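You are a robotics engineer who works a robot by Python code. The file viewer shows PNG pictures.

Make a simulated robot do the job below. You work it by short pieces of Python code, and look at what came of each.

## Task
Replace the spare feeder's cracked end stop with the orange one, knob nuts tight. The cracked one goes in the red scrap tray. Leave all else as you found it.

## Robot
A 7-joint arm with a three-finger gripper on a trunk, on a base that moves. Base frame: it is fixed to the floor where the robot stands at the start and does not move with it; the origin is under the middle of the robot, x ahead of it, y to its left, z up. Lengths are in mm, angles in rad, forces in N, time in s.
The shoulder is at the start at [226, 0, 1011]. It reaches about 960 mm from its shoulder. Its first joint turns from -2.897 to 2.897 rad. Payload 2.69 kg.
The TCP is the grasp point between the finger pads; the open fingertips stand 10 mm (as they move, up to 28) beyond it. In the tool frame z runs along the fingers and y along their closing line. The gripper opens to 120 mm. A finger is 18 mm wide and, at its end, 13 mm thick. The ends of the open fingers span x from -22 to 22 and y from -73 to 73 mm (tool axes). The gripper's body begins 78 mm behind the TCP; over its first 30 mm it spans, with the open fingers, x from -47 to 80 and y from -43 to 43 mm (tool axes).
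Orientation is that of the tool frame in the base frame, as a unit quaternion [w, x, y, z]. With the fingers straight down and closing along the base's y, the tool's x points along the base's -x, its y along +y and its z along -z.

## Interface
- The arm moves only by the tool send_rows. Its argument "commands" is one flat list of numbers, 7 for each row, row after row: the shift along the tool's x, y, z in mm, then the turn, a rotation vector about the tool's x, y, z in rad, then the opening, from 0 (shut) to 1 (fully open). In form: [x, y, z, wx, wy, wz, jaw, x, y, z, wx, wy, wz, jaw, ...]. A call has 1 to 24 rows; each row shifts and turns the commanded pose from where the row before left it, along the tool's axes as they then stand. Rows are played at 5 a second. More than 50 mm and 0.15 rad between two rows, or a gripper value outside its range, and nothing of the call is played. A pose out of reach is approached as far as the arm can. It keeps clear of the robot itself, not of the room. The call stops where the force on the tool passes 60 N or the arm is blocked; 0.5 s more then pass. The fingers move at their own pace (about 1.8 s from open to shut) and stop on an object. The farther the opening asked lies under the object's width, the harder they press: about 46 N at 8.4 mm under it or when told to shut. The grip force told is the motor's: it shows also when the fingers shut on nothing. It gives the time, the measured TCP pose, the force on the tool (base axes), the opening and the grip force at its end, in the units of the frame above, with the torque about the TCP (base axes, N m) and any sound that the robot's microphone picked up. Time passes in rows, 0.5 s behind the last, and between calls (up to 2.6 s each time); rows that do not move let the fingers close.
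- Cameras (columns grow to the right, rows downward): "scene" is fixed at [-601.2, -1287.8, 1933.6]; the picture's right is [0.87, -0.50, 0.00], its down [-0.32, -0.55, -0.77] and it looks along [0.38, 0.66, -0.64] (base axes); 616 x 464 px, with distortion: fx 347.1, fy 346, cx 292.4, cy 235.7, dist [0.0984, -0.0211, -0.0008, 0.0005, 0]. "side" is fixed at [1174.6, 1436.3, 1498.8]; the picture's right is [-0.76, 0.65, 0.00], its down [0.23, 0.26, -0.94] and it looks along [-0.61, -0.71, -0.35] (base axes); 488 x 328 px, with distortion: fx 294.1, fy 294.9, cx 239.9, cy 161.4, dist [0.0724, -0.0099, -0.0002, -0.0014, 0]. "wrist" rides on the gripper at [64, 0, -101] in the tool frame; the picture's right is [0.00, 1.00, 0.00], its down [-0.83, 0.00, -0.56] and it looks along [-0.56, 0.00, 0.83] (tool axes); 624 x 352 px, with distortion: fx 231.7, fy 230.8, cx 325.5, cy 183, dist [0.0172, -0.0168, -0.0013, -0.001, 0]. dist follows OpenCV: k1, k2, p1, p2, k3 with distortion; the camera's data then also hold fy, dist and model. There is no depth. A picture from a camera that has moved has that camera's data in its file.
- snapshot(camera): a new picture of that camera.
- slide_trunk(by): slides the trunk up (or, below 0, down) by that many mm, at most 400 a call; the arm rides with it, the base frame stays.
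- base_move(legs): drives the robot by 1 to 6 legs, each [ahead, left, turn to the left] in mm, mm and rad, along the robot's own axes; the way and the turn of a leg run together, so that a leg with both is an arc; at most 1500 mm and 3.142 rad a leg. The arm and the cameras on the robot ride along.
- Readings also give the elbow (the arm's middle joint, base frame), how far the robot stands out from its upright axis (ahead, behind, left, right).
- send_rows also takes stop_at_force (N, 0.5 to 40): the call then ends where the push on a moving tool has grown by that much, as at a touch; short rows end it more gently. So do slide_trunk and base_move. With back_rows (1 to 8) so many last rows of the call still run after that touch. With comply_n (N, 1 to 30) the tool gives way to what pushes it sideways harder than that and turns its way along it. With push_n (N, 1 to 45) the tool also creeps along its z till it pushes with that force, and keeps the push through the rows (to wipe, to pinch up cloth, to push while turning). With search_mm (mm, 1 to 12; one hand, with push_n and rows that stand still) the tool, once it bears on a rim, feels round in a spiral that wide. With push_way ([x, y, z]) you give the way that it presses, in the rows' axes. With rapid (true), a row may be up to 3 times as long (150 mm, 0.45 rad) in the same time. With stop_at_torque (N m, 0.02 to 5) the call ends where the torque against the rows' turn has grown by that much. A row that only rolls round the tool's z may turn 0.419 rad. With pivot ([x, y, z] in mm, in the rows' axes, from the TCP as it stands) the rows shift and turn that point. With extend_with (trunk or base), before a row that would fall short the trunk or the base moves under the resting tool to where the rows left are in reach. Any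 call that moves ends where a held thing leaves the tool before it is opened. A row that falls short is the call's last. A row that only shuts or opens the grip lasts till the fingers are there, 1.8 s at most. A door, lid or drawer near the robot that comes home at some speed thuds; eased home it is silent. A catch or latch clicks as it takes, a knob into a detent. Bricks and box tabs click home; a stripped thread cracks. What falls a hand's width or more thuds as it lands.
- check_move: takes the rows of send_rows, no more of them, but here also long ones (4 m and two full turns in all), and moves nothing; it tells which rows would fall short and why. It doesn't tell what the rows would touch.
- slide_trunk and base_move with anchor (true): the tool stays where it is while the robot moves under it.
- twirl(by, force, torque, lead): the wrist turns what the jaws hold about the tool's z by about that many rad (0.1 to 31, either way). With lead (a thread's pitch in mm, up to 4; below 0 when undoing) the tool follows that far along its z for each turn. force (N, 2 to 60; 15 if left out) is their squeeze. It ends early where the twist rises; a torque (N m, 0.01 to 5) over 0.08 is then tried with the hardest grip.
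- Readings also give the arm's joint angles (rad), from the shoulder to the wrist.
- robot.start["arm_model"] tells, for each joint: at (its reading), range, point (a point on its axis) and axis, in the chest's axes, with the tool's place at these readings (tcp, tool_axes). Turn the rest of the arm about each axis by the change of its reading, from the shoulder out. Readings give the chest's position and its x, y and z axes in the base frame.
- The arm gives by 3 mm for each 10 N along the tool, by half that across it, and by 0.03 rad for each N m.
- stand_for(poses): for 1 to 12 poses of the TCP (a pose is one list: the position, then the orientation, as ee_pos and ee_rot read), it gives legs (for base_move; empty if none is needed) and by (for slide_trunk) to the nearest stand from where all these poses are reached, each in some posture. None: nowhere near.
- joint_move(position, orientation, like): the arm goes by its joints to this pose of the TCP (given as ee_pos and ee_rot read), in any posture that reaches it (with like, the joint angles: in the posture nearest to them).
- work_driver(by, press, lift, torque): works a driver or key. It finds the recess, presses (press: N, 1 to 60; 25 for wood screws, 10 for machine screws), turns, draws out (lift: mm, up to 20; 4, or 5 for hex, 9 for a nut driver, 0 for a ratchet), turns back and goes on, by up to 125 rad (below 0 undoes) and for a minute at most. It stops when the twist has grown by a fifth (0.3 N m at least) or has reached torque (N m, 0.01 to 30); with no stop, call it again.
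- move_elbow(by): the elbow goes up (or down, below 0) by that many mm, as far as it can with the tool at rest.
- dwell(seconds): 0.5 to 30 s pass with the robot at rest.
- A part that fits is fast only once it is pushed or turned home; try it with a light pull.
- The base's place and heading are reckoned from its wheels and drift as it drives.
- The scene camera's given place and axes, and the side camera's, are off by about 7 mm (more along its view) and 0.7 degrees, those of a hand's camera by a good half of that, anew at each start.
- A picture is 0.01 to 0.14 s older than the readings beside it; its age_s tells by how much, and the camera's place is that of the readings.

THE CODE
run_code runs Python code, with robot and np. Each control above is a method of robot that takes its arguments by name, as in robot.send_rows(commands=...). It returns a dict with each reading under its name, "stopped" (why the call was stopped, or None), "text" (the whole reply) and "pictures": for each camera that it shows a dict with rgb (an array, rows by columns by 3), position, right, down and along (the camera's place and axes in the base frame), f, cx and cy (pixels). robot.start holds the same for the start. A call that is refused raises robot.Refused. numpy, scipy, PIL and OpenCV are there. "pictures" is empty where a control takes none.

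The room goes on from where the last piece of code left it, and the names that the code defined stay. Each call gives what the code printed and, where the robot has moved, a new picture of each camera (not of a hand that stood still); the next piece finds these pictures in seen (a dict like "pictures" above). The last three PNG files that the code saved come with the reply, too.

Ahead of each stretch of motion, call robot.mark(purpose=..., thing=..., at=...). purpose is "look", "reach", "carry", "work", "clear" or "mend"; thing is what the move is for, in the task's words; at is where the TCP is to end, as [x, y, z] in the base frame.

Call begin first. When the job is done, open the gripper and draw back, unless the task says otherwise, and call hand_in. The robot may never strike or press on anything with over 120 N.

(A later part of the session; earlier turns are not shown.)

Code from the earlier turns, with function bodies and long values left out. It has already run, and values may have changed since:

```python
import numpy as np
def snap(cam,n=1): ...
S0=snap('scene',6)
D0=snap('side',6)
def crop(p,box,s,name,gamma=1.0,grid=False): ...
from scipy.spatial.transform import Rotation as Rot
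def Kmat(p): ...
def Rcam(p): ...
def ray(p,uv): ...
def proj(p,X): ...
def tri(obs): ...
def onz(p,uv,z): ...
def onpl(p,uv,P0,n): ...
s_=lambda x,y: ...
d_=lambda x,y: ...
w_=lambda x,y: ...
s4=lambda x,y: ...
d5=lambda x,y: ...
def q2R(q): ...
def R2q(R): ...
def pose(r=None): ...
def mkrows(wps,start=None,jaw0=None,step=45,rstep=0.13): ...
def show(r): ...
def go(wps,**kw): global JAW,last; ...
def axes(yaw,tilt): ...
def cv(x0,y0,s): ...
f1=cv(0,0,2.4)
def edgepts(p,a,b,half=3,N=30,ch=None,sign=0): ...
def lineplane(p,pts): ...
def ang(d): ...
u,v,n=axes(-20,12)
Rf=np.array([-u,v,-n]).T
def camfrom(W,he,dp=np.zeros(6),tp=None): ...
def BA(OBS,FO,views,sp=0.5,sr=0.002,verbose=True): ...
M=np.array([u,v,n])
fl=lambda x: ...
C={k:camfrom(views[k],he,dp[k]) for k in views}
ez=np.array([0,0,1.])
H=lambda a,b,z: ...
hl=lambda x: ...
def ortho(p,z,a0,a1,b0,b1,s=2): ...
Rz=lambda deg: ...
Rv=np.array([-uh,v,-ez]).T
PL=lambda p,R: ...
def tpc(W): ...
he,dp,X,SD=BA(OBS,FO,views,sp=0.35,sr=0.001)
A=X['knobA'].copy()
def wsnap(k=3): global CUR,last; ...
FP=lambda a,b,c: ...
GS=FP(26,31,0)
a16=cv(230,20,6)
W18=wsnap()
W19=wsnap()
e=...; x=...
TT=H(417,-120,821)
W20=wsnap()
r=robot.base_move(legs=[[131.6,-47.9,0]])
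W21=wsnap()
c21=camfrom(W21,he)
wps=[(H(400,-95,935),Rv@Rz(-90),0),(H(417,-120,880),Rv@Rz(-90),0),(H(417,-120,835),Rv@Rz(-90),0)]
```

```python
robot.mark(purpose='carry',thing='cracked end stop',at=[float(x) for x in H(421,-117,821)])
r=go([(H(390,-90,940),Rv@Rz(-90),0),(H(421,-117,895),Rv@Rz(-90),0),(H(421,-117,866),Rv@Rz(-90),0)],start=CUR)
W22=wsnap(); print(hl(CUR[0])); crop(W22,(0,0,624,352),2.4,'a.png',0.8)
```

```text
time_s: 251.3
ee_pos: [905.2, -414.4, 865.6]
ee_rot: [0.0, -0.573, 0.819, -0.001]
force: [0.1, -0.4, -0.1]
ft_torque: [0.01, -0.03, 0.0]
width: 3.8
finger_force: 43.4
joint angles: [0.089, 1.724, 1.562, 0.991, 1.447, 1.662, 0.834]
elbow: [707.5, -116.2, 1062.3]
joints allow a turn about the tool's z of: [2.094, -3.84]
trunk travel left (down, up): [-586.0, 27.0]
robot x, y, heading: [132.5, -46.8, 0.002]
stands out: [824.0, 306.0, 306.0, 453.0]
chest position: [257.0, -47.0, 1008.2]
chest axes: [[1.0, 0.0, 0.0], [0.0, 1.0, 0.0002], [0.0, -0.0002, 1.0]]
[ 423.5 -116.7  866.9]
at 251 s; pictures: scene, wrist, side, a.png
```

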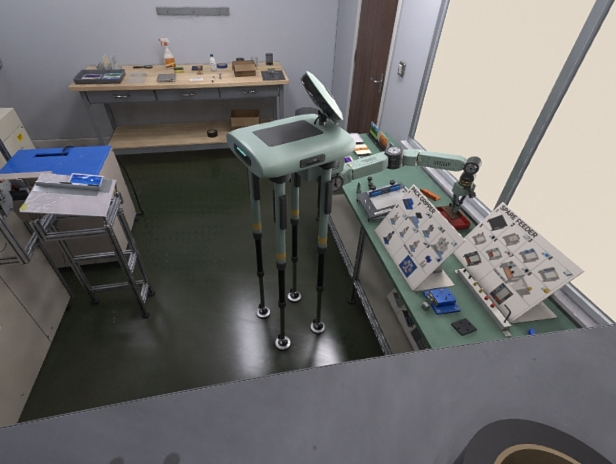

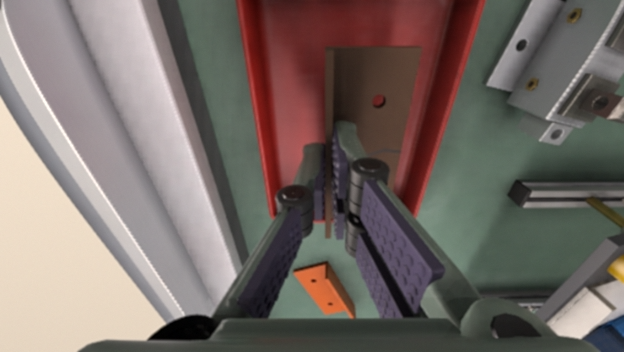

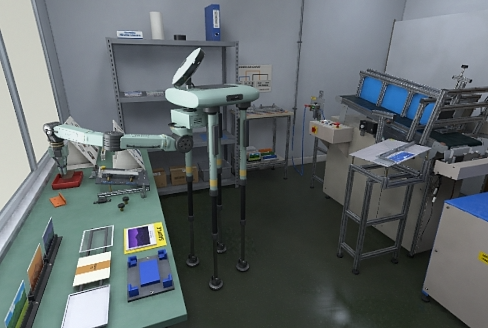

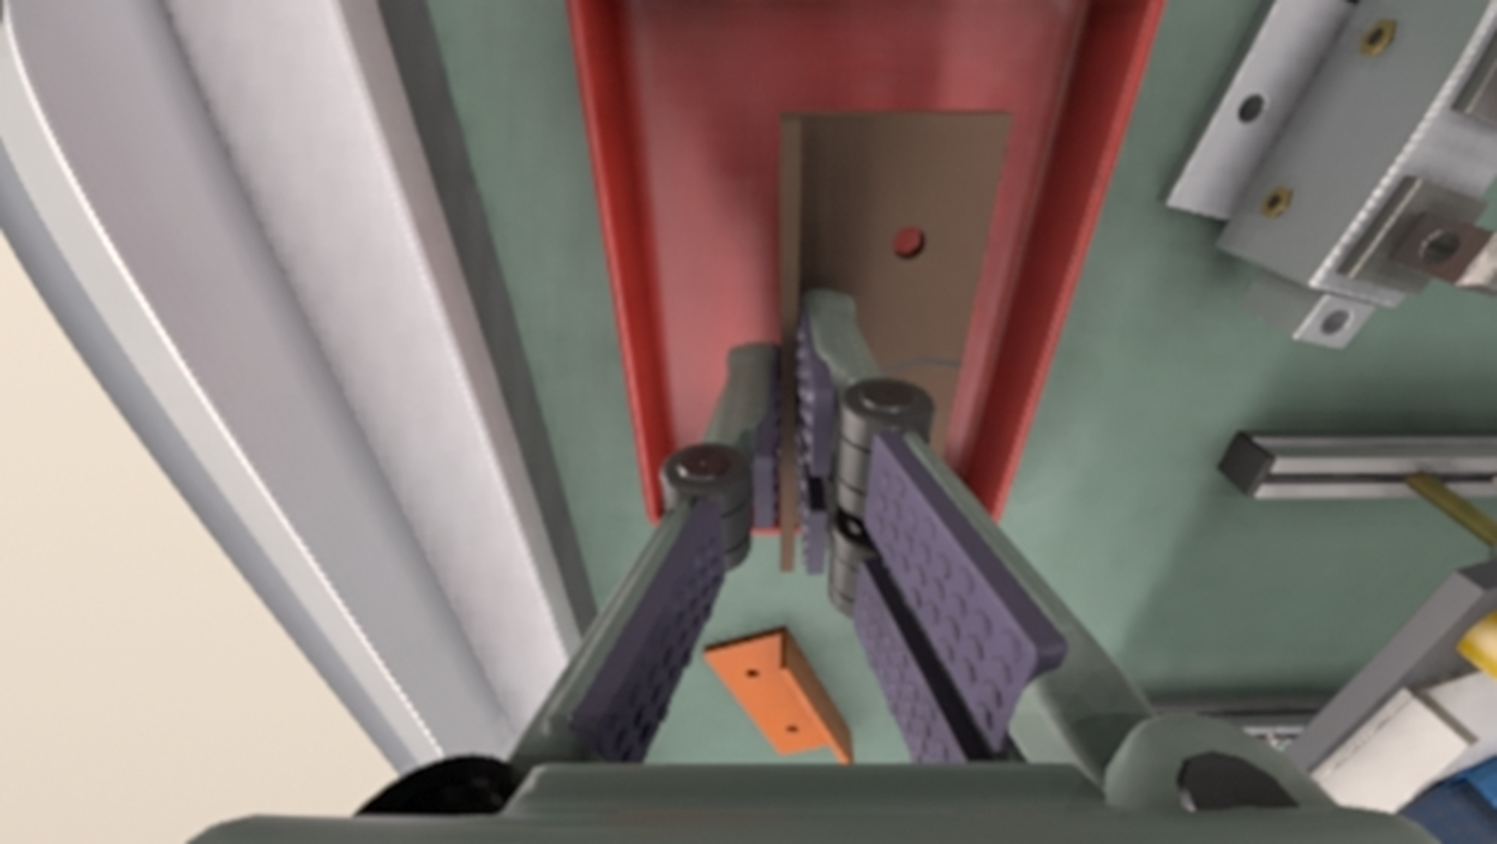

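```python
c22=camfrom(W22,he)
print('rim',[hl(onz(c22,f1(*q),818)) for q in [(570,0),(648,518),(770,532),(1000,520),(1163,0)]])
r=robot.send_rows(commands=[0,0,16,0,0,0,0]*2+[0,0,3,0,0,0,0]*7,stop_at_force=3); last=r; print(r['text'])
W23=wsnap(); print(hl(CUR[0]))
```

```text
rim [array([ 469.8, -193.5,  818. ]), array([473.5, -46.8, 818. ]), array([429.7, -39.8, 818. ]), array([346.4, -45.5, 818. ]), array([ 344.1, -193.9,  818. ])]
time_s: 254.3
ee_pos: [905.8, -414.3, 821.0]
ee_rot: [0.0, -0.573, 0.819, 0.0]
force: [-0.3, -0.5, -0.1]
ft_torque: [0.0, 0.0, 0.0]
width: 3.8
finger_force: 43.7
joint angles: [0.079, 1.665, 1.593, 1.019, 1.478, 1.6, 0.822]
elbow: [709.9, -109.7, 1045.9]
joints allow a turn about the tool's z of: [2.094, -3.84]
trunk travel left (down, up): [-586.0, 27.0]
robot x, y, heading: [132.5, -46.8, 0.002]
stands out: [824.0, 306.0, 306.0, 453.0]
chest position: [257.0, -46.9, 1008.2]
chest axes: [[1.0, -0.0001, 0.0], [0.0001, 1.0, 0.0], [0.0, 0.0, 1.0]]
stopped in row 8: the force on the tool changed by as much as was asked; the commanded pose now lies on the row's line, as far along as the tool got
[ 422.8 -117.   819.9]
at 254 s; pictures: scene, wrist, side
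```

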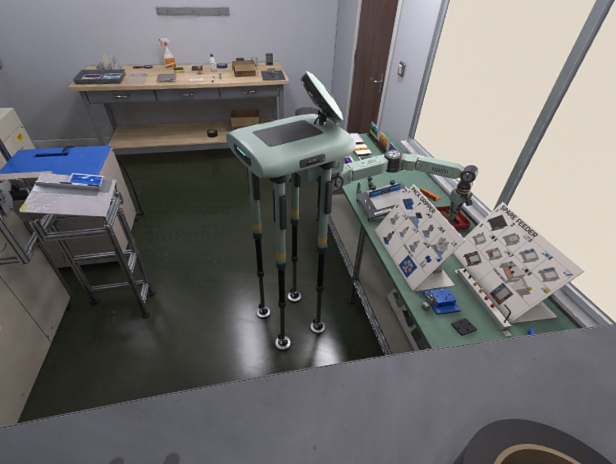

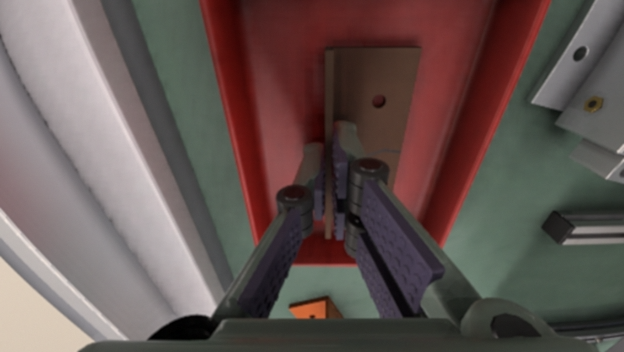

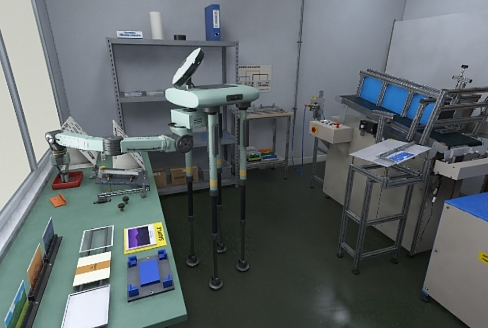

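```python
p,R=CUR
robot.mark(purpose='clear',thing='cracked end stop',at=[float(x) for x in p+ez*55])
r=robot.send_rows(commands=[0,0,0,0,0,0,22/120]); JAW=22
GO=H(399.5,111.4,818); Ro=Rv@Rz(-110)
robot.mark(purpose='reach',thing='orange end stop',at=[float(x) for x in GO])
r=go([(p+ez*50,R,22,25),(H(418,-70,888),Rv@Rz(-94),22),(H(403,85,875),Rv@Rz(-108),22),(GO+ez*32,Ro,22)],start=CUR)
W24=wsnap(); print(hl(CUR[0])); crop(W24,(230,20,430,230),6,'a.png',0.8)
```

```text
time_s: 257.4
ee_pos: [960.0, -192.1, 851.8]
ee_rot: [0.0, 0.708, -0.706, 0.003]
force: [0.9, -0.1, 0.4]
ft_torque: [0.03, 0.02, 0.01]
width: 22.1
finger_force: 0.1
joint angles: [-0.396, 1.714, 1.557, 1.25, 1.438, 1.623, 0.709]
elbow: [697.4, 58.4, 1061.4]
joints allow a turn about the tool's z of: [2.269, -3.665]
trunk travel left (down, up): [-586.0, 27.0]
robot x, y, heading: [132.4, -46.8, 0.002]
stands out: [881.0, 306.0, 306.0, 306.0]
chest position: [257.0, -46.9, 1008.2]
chest axes: [[1.0, -0.0001, 0.0], [0.0001, 1.0, -0.0001], [0.0, 0.0001, 1.0]]
[397.8 110.3 851. ]
at 257 s; pictures: scene, wrist, side, a.png
```

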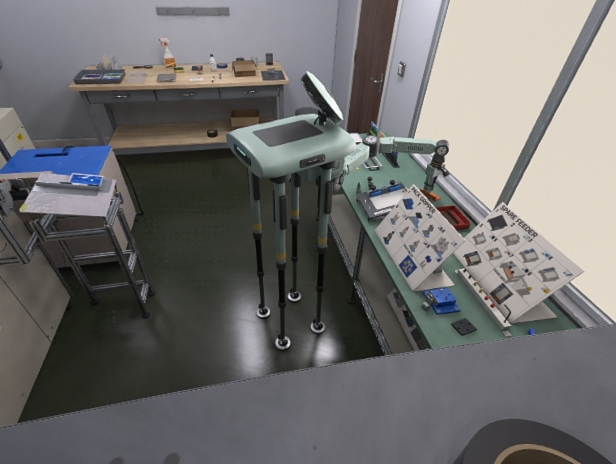

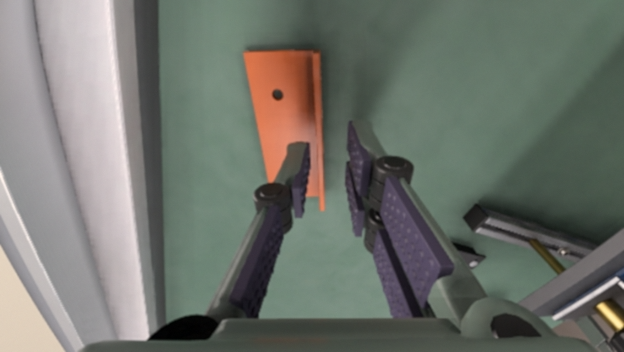

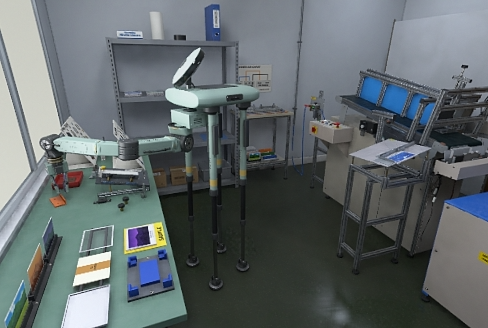

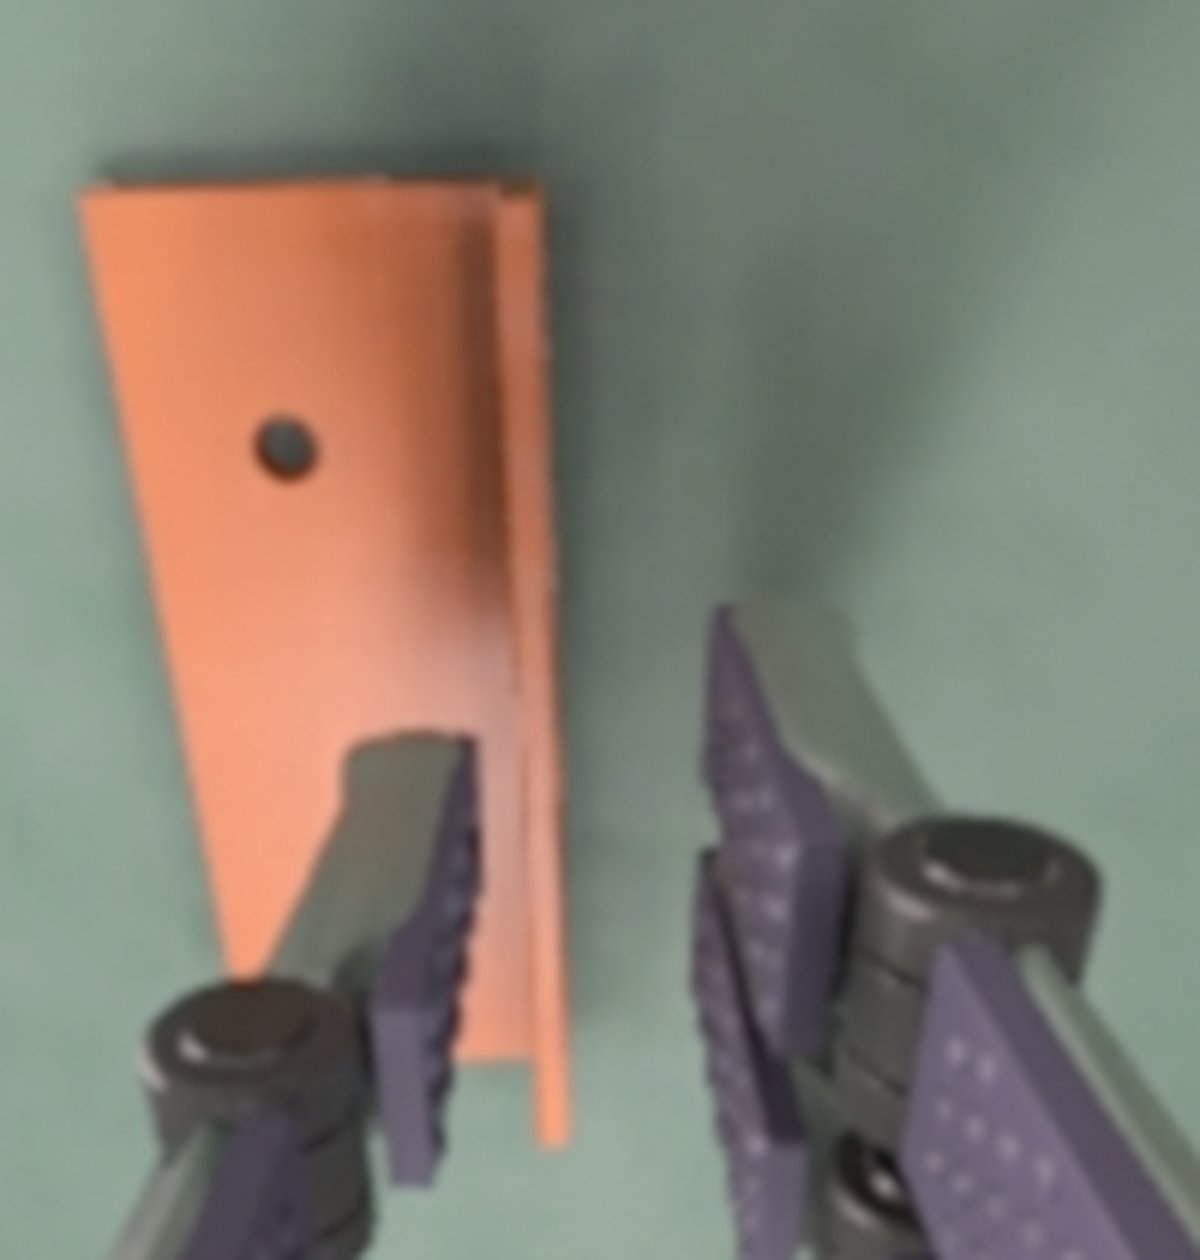

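```python
c24=camfrom(W24,he); p,R=CUR
w0=onz(c24,a16(519,198),806); w1=onz(c24,a16(553,1148),806)
print(hl(w0),hl(w1),np.linalg.norm(w1-w0),R.T@(w0-p),R.T@(w1-p))
bb=[onz(c24,a16(*q),784.5) for q in [(79,193),(222,950),(286,447),(500,1062)]]
print([(R.T@(x-p)).round(1) for x in bb])
d=(w0-w1); d/=np.linalg.norm(d); d2=bb[0]-bb[1]; d2/=np.linalg.norm(d2); print(ang(d),ang(d2),ang(R[:,0]))
xd=d+d2; xd[2]=0; xd/=np.linalg.norm(xd); Ro=np.array([xd,np.cross(-ez,xd),-ez]).T
GO=(w0+w1)/2; GO[2]=818.3; print(hl(GO))
robot.mark(purpose='reach',thing='orange end stop',at=[float(x) for x in GO])
r=go([(GO+ez*17,Ro,20,17),(GO,Ro,16,10)],start=CUR,stop_at_force=6)
W25=wsnap(); print(hl(CUR[0]),np.degrees(Rot.from_matrix(Ro.T@CUR[1]).as_rotvec())); crop(W25,(200,0,400,250),5.5,'a.png',0.8)
```

```text
[422.7  62.1 806. ] [381.4 169.2 806. ] 114.74568788876613 [53.64020663 -6.77977224 45.23974364] [-61.08704148  -4.79761442  44.68976243]
[array([ 52.2, -53.6,  66.8]), array([-42.3, -52.3,  66.3]), array([ 26.7, -35. ,  66.6]), array([-62.6, -13.1,  66.2])]
[-88.87   0.  ] [-89.05   0.  ] [-89.86   0.27]
[402.1 115.6 818.3]
time_s: 259.4
ee_pos: [967.0, -187.5, 818.1]
ee_rot: [-0.003, 0.713, -0.701, 0.001]
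force: [0.2, -0.4, -0.6]
ft_torque: [-0.03, 0.02, 0.01]
width: 16.5
finger_force: 0.1
joint angles: [-0.393, 1.676, 1.593, 1.237, 1.471, 1.583, 0.709]
elbow: [700.8, 57.5, 1047.2]
joints allow a turn about the tool's z of: [2.269, -3.665]
trunk travel left (down, up): [-586.0, 27.0]
robot x, y, heading: [132.5, -46.8, 0.002]
stands out: [887.0, 306.0, 306.0, 306.0]
chest position: [257.0, -46.9, 1008.2]
chest axes: [[1.0, -0.0001, 0.0], [0.0001, 1.0, 0.0], [0.0, 0.0, 1.0]]
[403.2 117.1 818.8] [ 0.32727216 -0.26583066  0.03161182]
at 259 s; pictures: scene, wrist, side, a.png
```

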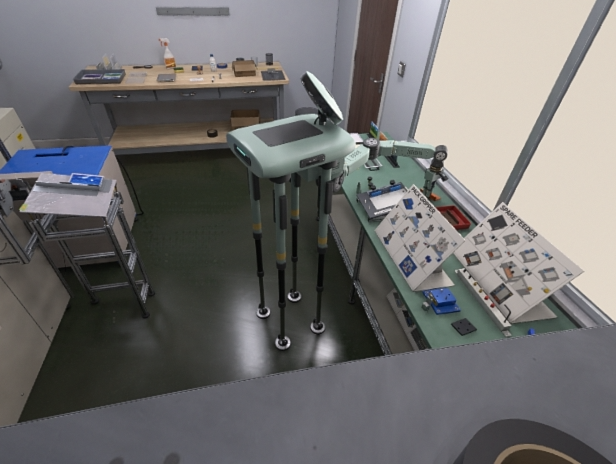

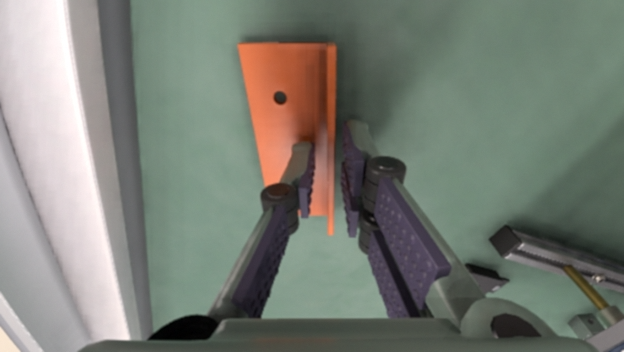

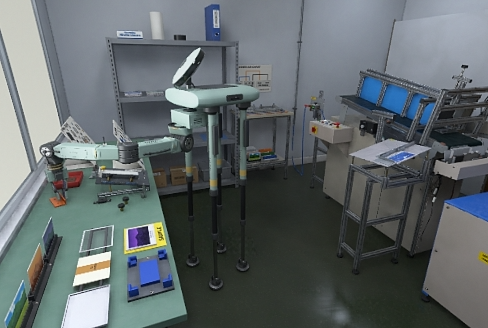

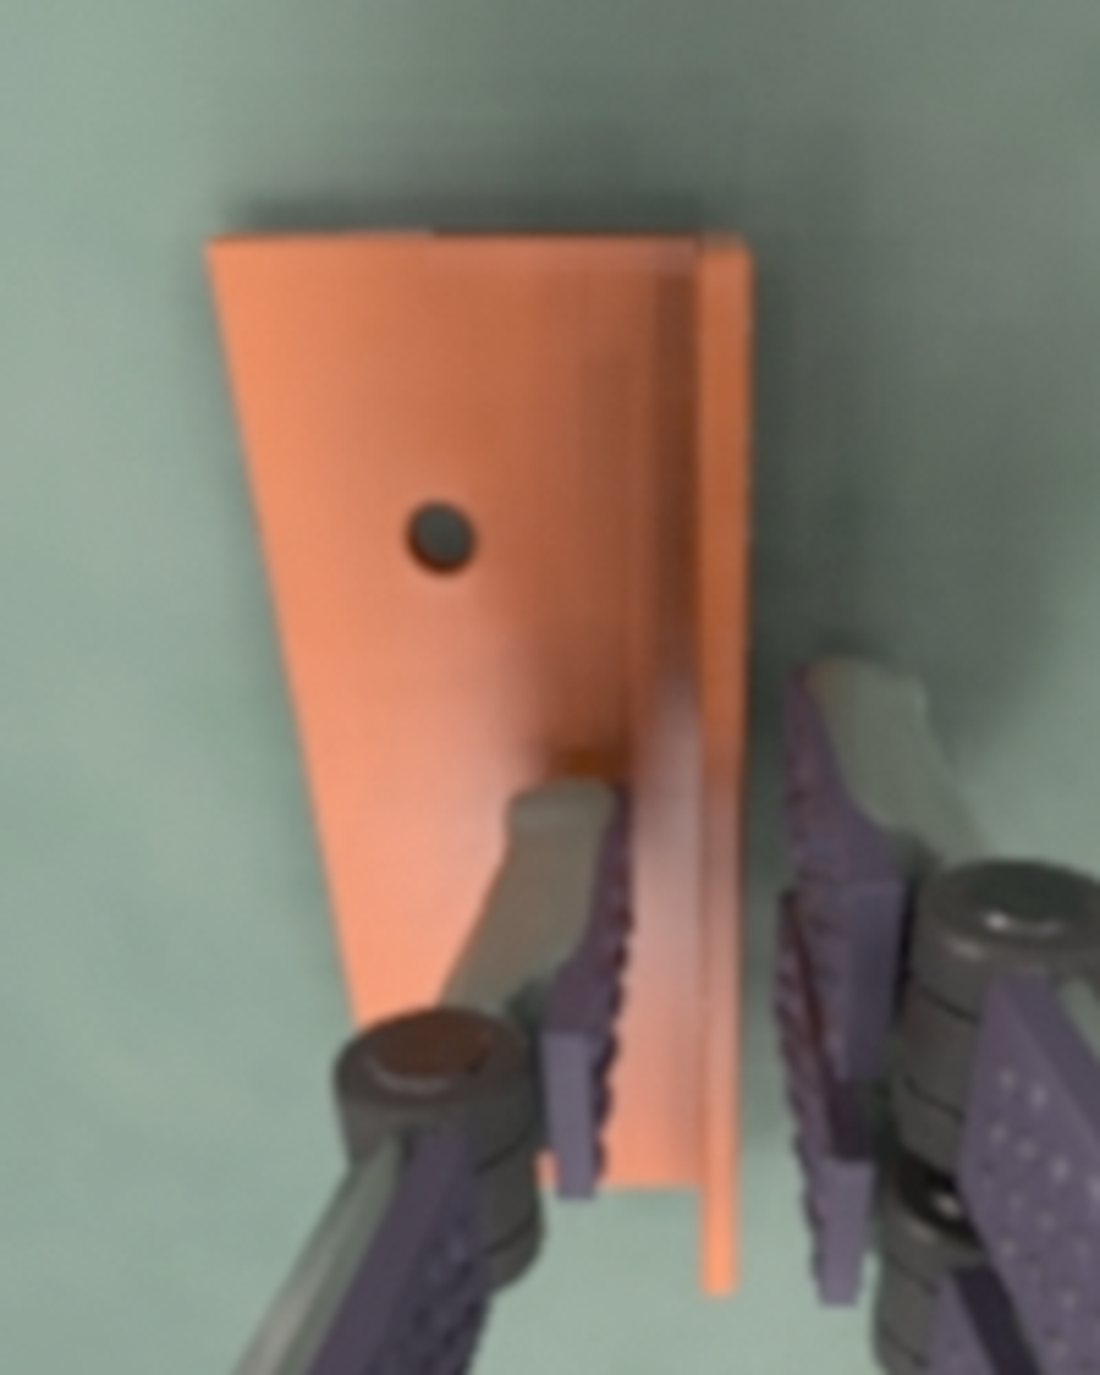

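```python
r=robot.send_rows(commands=[0,1.2,0,0,0,0,10/120, 0,0,0,0,0,0,0]); last=r; JAW=0; print(r['force'],r['width'],r['finger_force'])
W26=wsnap(); p,R=CUR
assert 2<r['width']<6
robot.mark(purpose='carry',thing='orange end stop',at=[float(x) for x in GS])
wps=[(p+ez*45,R,0,23),(H(375,105,945),Rv@Rz(-140),0),(H(290,60,985),Rv@Rz(-200),0)]
r=go(wps,start=CUR)
W27=wsnap(); print(hl(CUR[0]))
r=robot.base_move(legs=[[-132.5,46.8,0]]); last=r; print(r['text'])
W28=wsnap(); print(hl(CUR[0])); crop(W28,(0,0,624,352),2.4,'a.png',0.8); crop(W26,(200,0,400,250),5.5,'b.png',0.8); crop(W28,(200,0,400,250),5.5,'c.png',0.8)
```

```text
[0.1, 0.6, 0.1] 4.0 44.3
time_s: 264.0
ee_pos: [841.4, -200.4, 986.4]
ee_rot: [0.003, 1.0, 0.002, -0.002]
force: [0.0, 0.0, 0.2]
ft_torque: [-0.06, 0.04, 0.02]
width: 4.0
finger_force: 43.4
joint angles: [-0.571, 1.995, 1.417, 1.6, 1.133, 1.696, -1.094]
elbow: [644.9, 101.4, 1163.3]
joints allow a turn about the tool's z of: [4.189, -1.92]
trunk travel left (down, up): [-586.0, 27.0]
robot x, y, heading: [132.5, -46.8, 0.002]
stands out: [798.0, 306.0, 306.0, 306.0]
chest position: [257.2, -46.9, 1007.9]
chest axes: [[1.0, 0.0, -0.0001], [0.0, 1.0, -0.0001], [0.0001, 0.0001, 1.0]]
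[289.3  60.2 986.1]
time_s: 265.5
ee_pos: [711.7, -154.8, 988.3]
ee_rot: [0.002, 1.0, 0.0, -0.002]
force: [-0.2, 0.0, 0.7]
ft_torque: [-0.02, -0.01, -0.01]
width: 4.0
finger_force: 43.3
joint angles: [-0.571, 1.995, 1.417, 1.6, 1.133, 1.696, -1.091]
elbow: [521.8, 144.8, 1160.8]
trunk travel left (down, up): [-585.0, 28.0]
robot x, y, heading: [1.8, 2.3, -0.002]
stands out: [798.0, 306.0, 306.0, 306.0]
chest position: [127.7, -0.4, 1009.7]
chest axes: [[1.0, -0.0003, 0.0002], [0.0003, 1.0, 0.0], [-0.0002, 0.0, 1.0]]
[151.2  59.9 987.8]
at 266 s; pictures: scene, wrist, side, a.png, b.png, c.png
```

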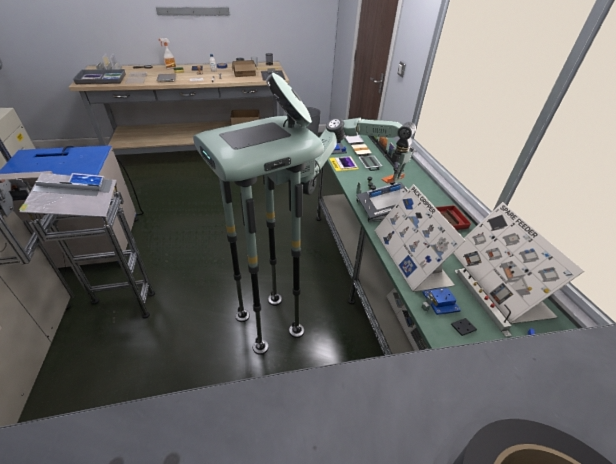

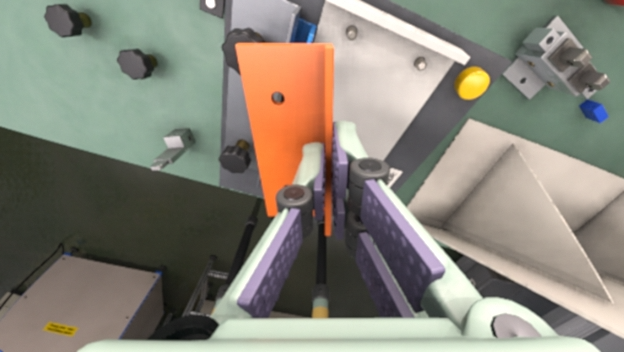

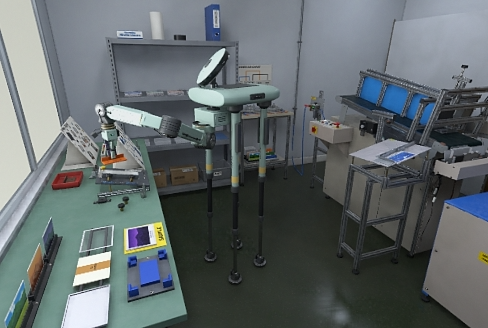

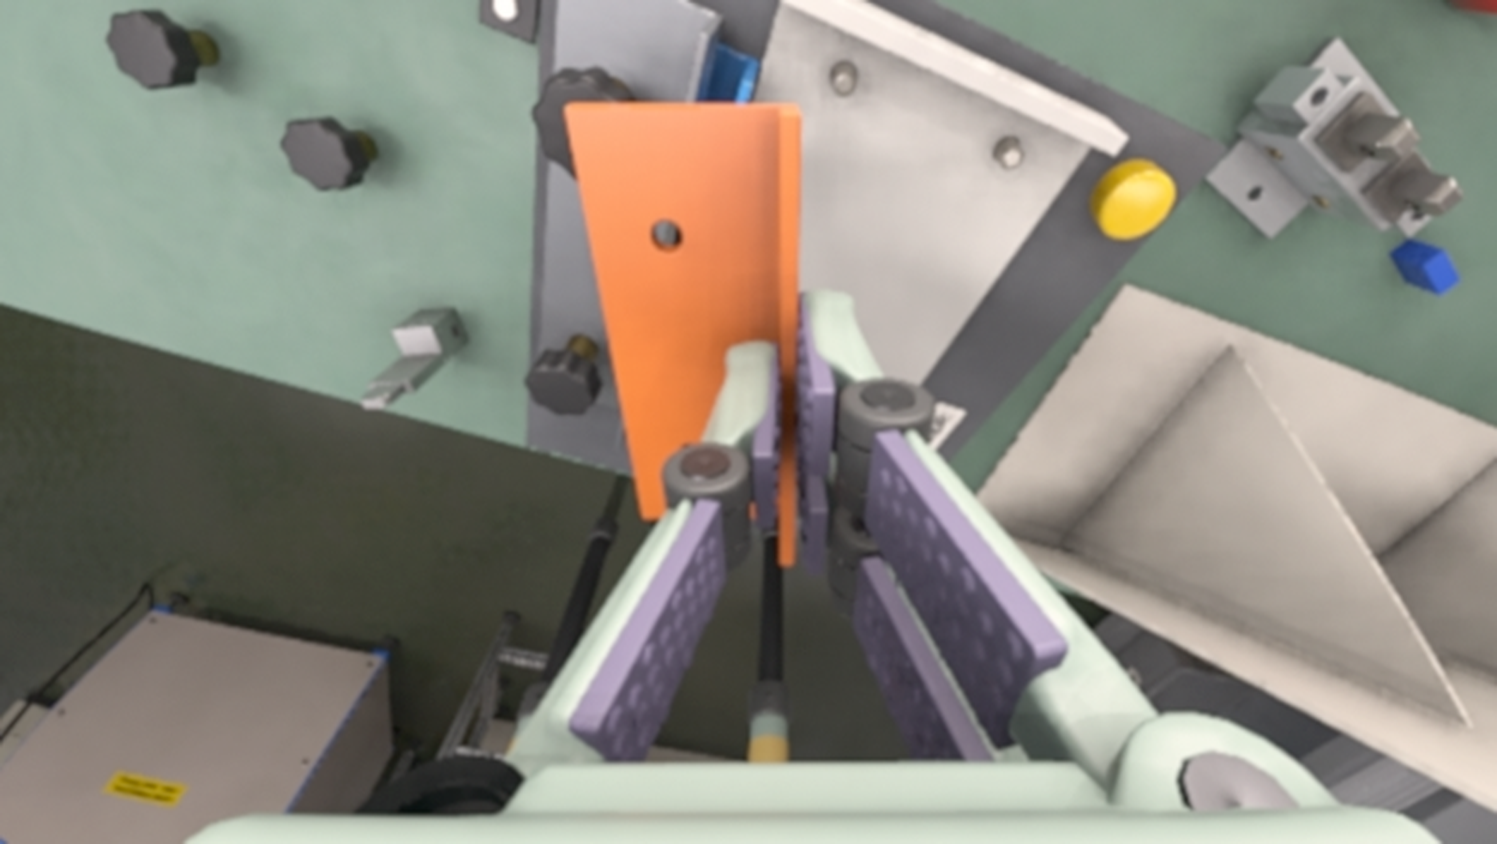

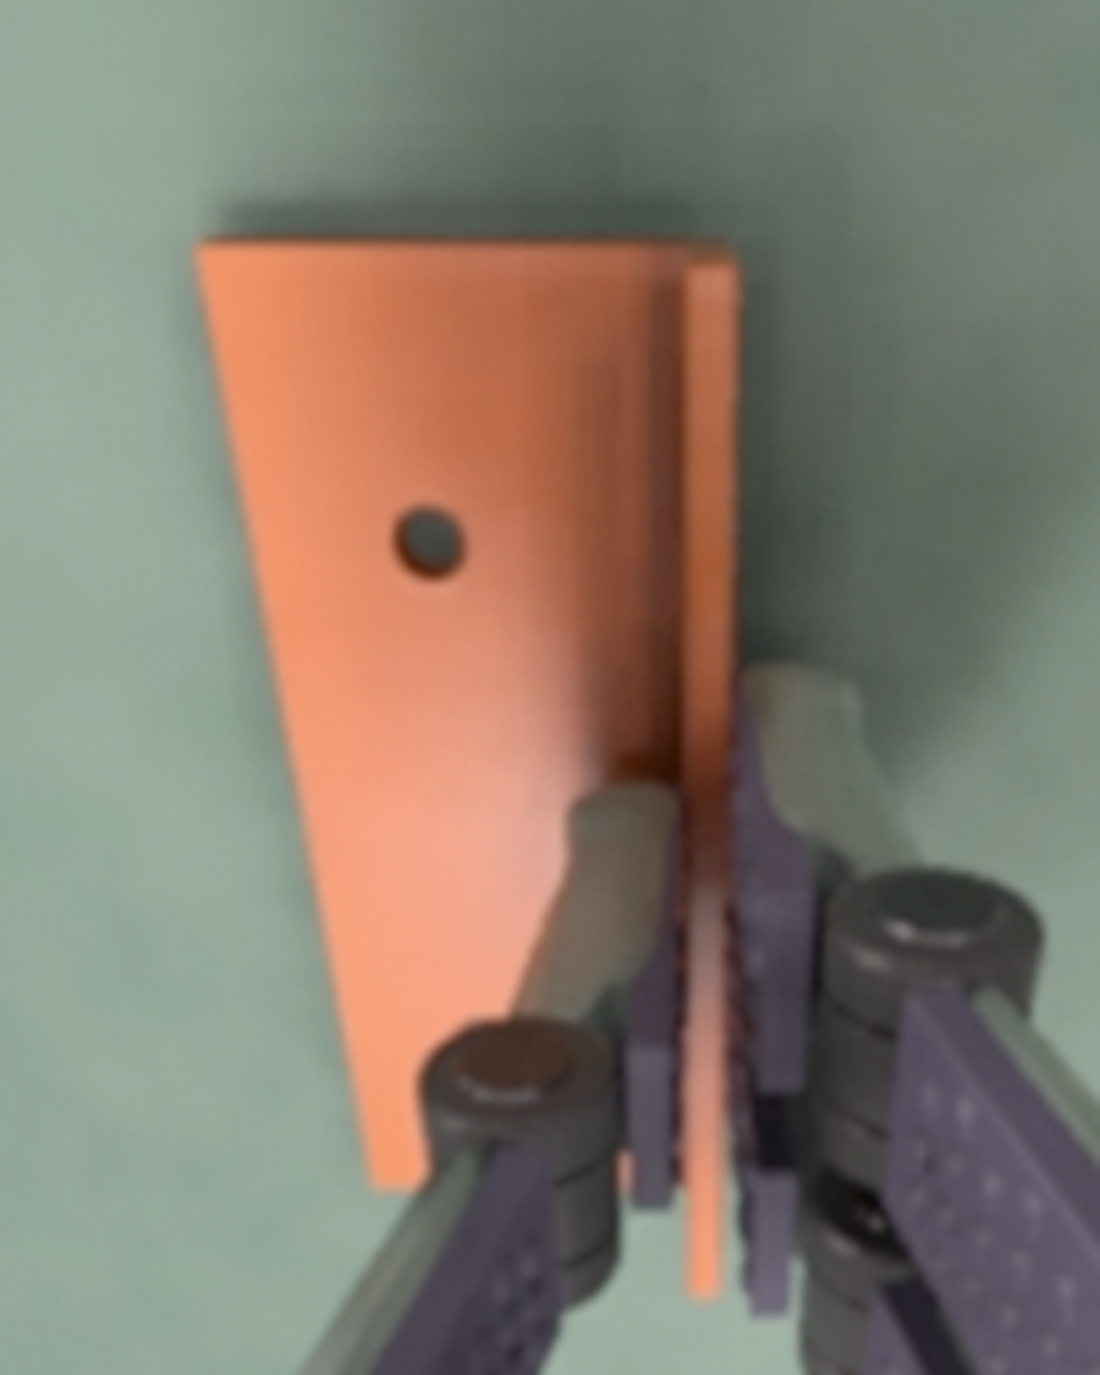

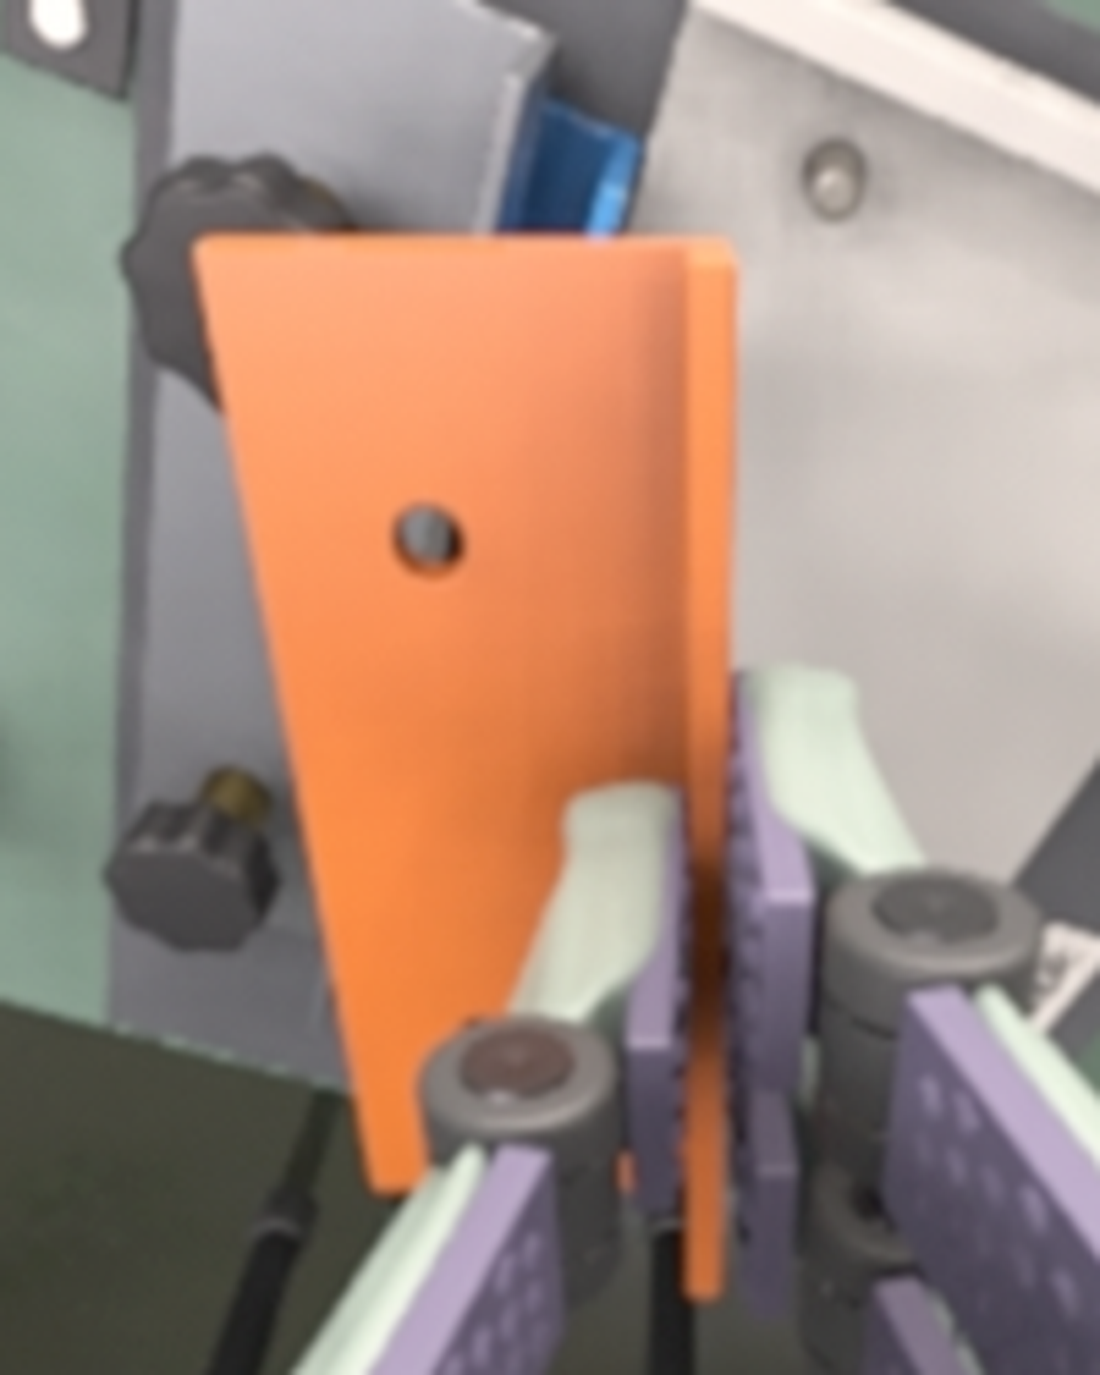

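```python
Rq=Rf@Rz(-270)
wps=[(FP(105,40,72),Rf@Rz(-250),0),(FP(68,31,45),Rq,0)]
print(robot.check_move(commands=mkrows(wps+[(FP(26,31,25),Rq,0),(FP(26,31,0),Rq,0)],start=CUR))['text'])
r=go(wps,start=CUR)
W29=wsnap(); print(M@(CUR[0]-A),np.degrees(Rot.from_matrix(Rq.T@CUR[1]).as_rotvec())); crop(W29,(0,0,624,352),2.4,'a.png',0.8); crop(W29,(190,20,340,250),6,'b.png',0.8); crop(W29,(330,0,624,260),5,'c.png',0.8)
```

```text
every row is in reach
time_s: 268.0
ee_pos: [612.8, -150.0, 917.2]
ee_rot: [0.083, 0.815, 0.571, 0.061]
force: [-0.3, 0.3, -0.4]
ft_torque: [-0.03, 0.01, 0.03]
width: 4.0
finger_force: 43.5
joint angles: [-0.803, 1.915, 1.328, 2.192, 1.337, 1.466, -2.662]
elbow: [483.6, 217.1, 1136.8]
joints allow a turn about the tool's z of: [5.585, -0.349]
trunk travel left (down, up): [-585.0, 28.0]
robot x, y, heading: [4.1, 3.3, -0.002]
stands out: [644.0, 306.0, 306.0, 306.0]
chest position: [127.3, -0.3, 1009.7]
chest axes: [[1.0, -0.0003, -0.0001], [0.0003, 1.0, 0.0001], [0.0001, -0.0001, 1.0]]
[66.51005129 30.58144689 44.38108632] [0.1517891  0.28591864 0.06322503]
at 268 s; pictures: scene, wrist, side, a.png, b.png, c.png
```

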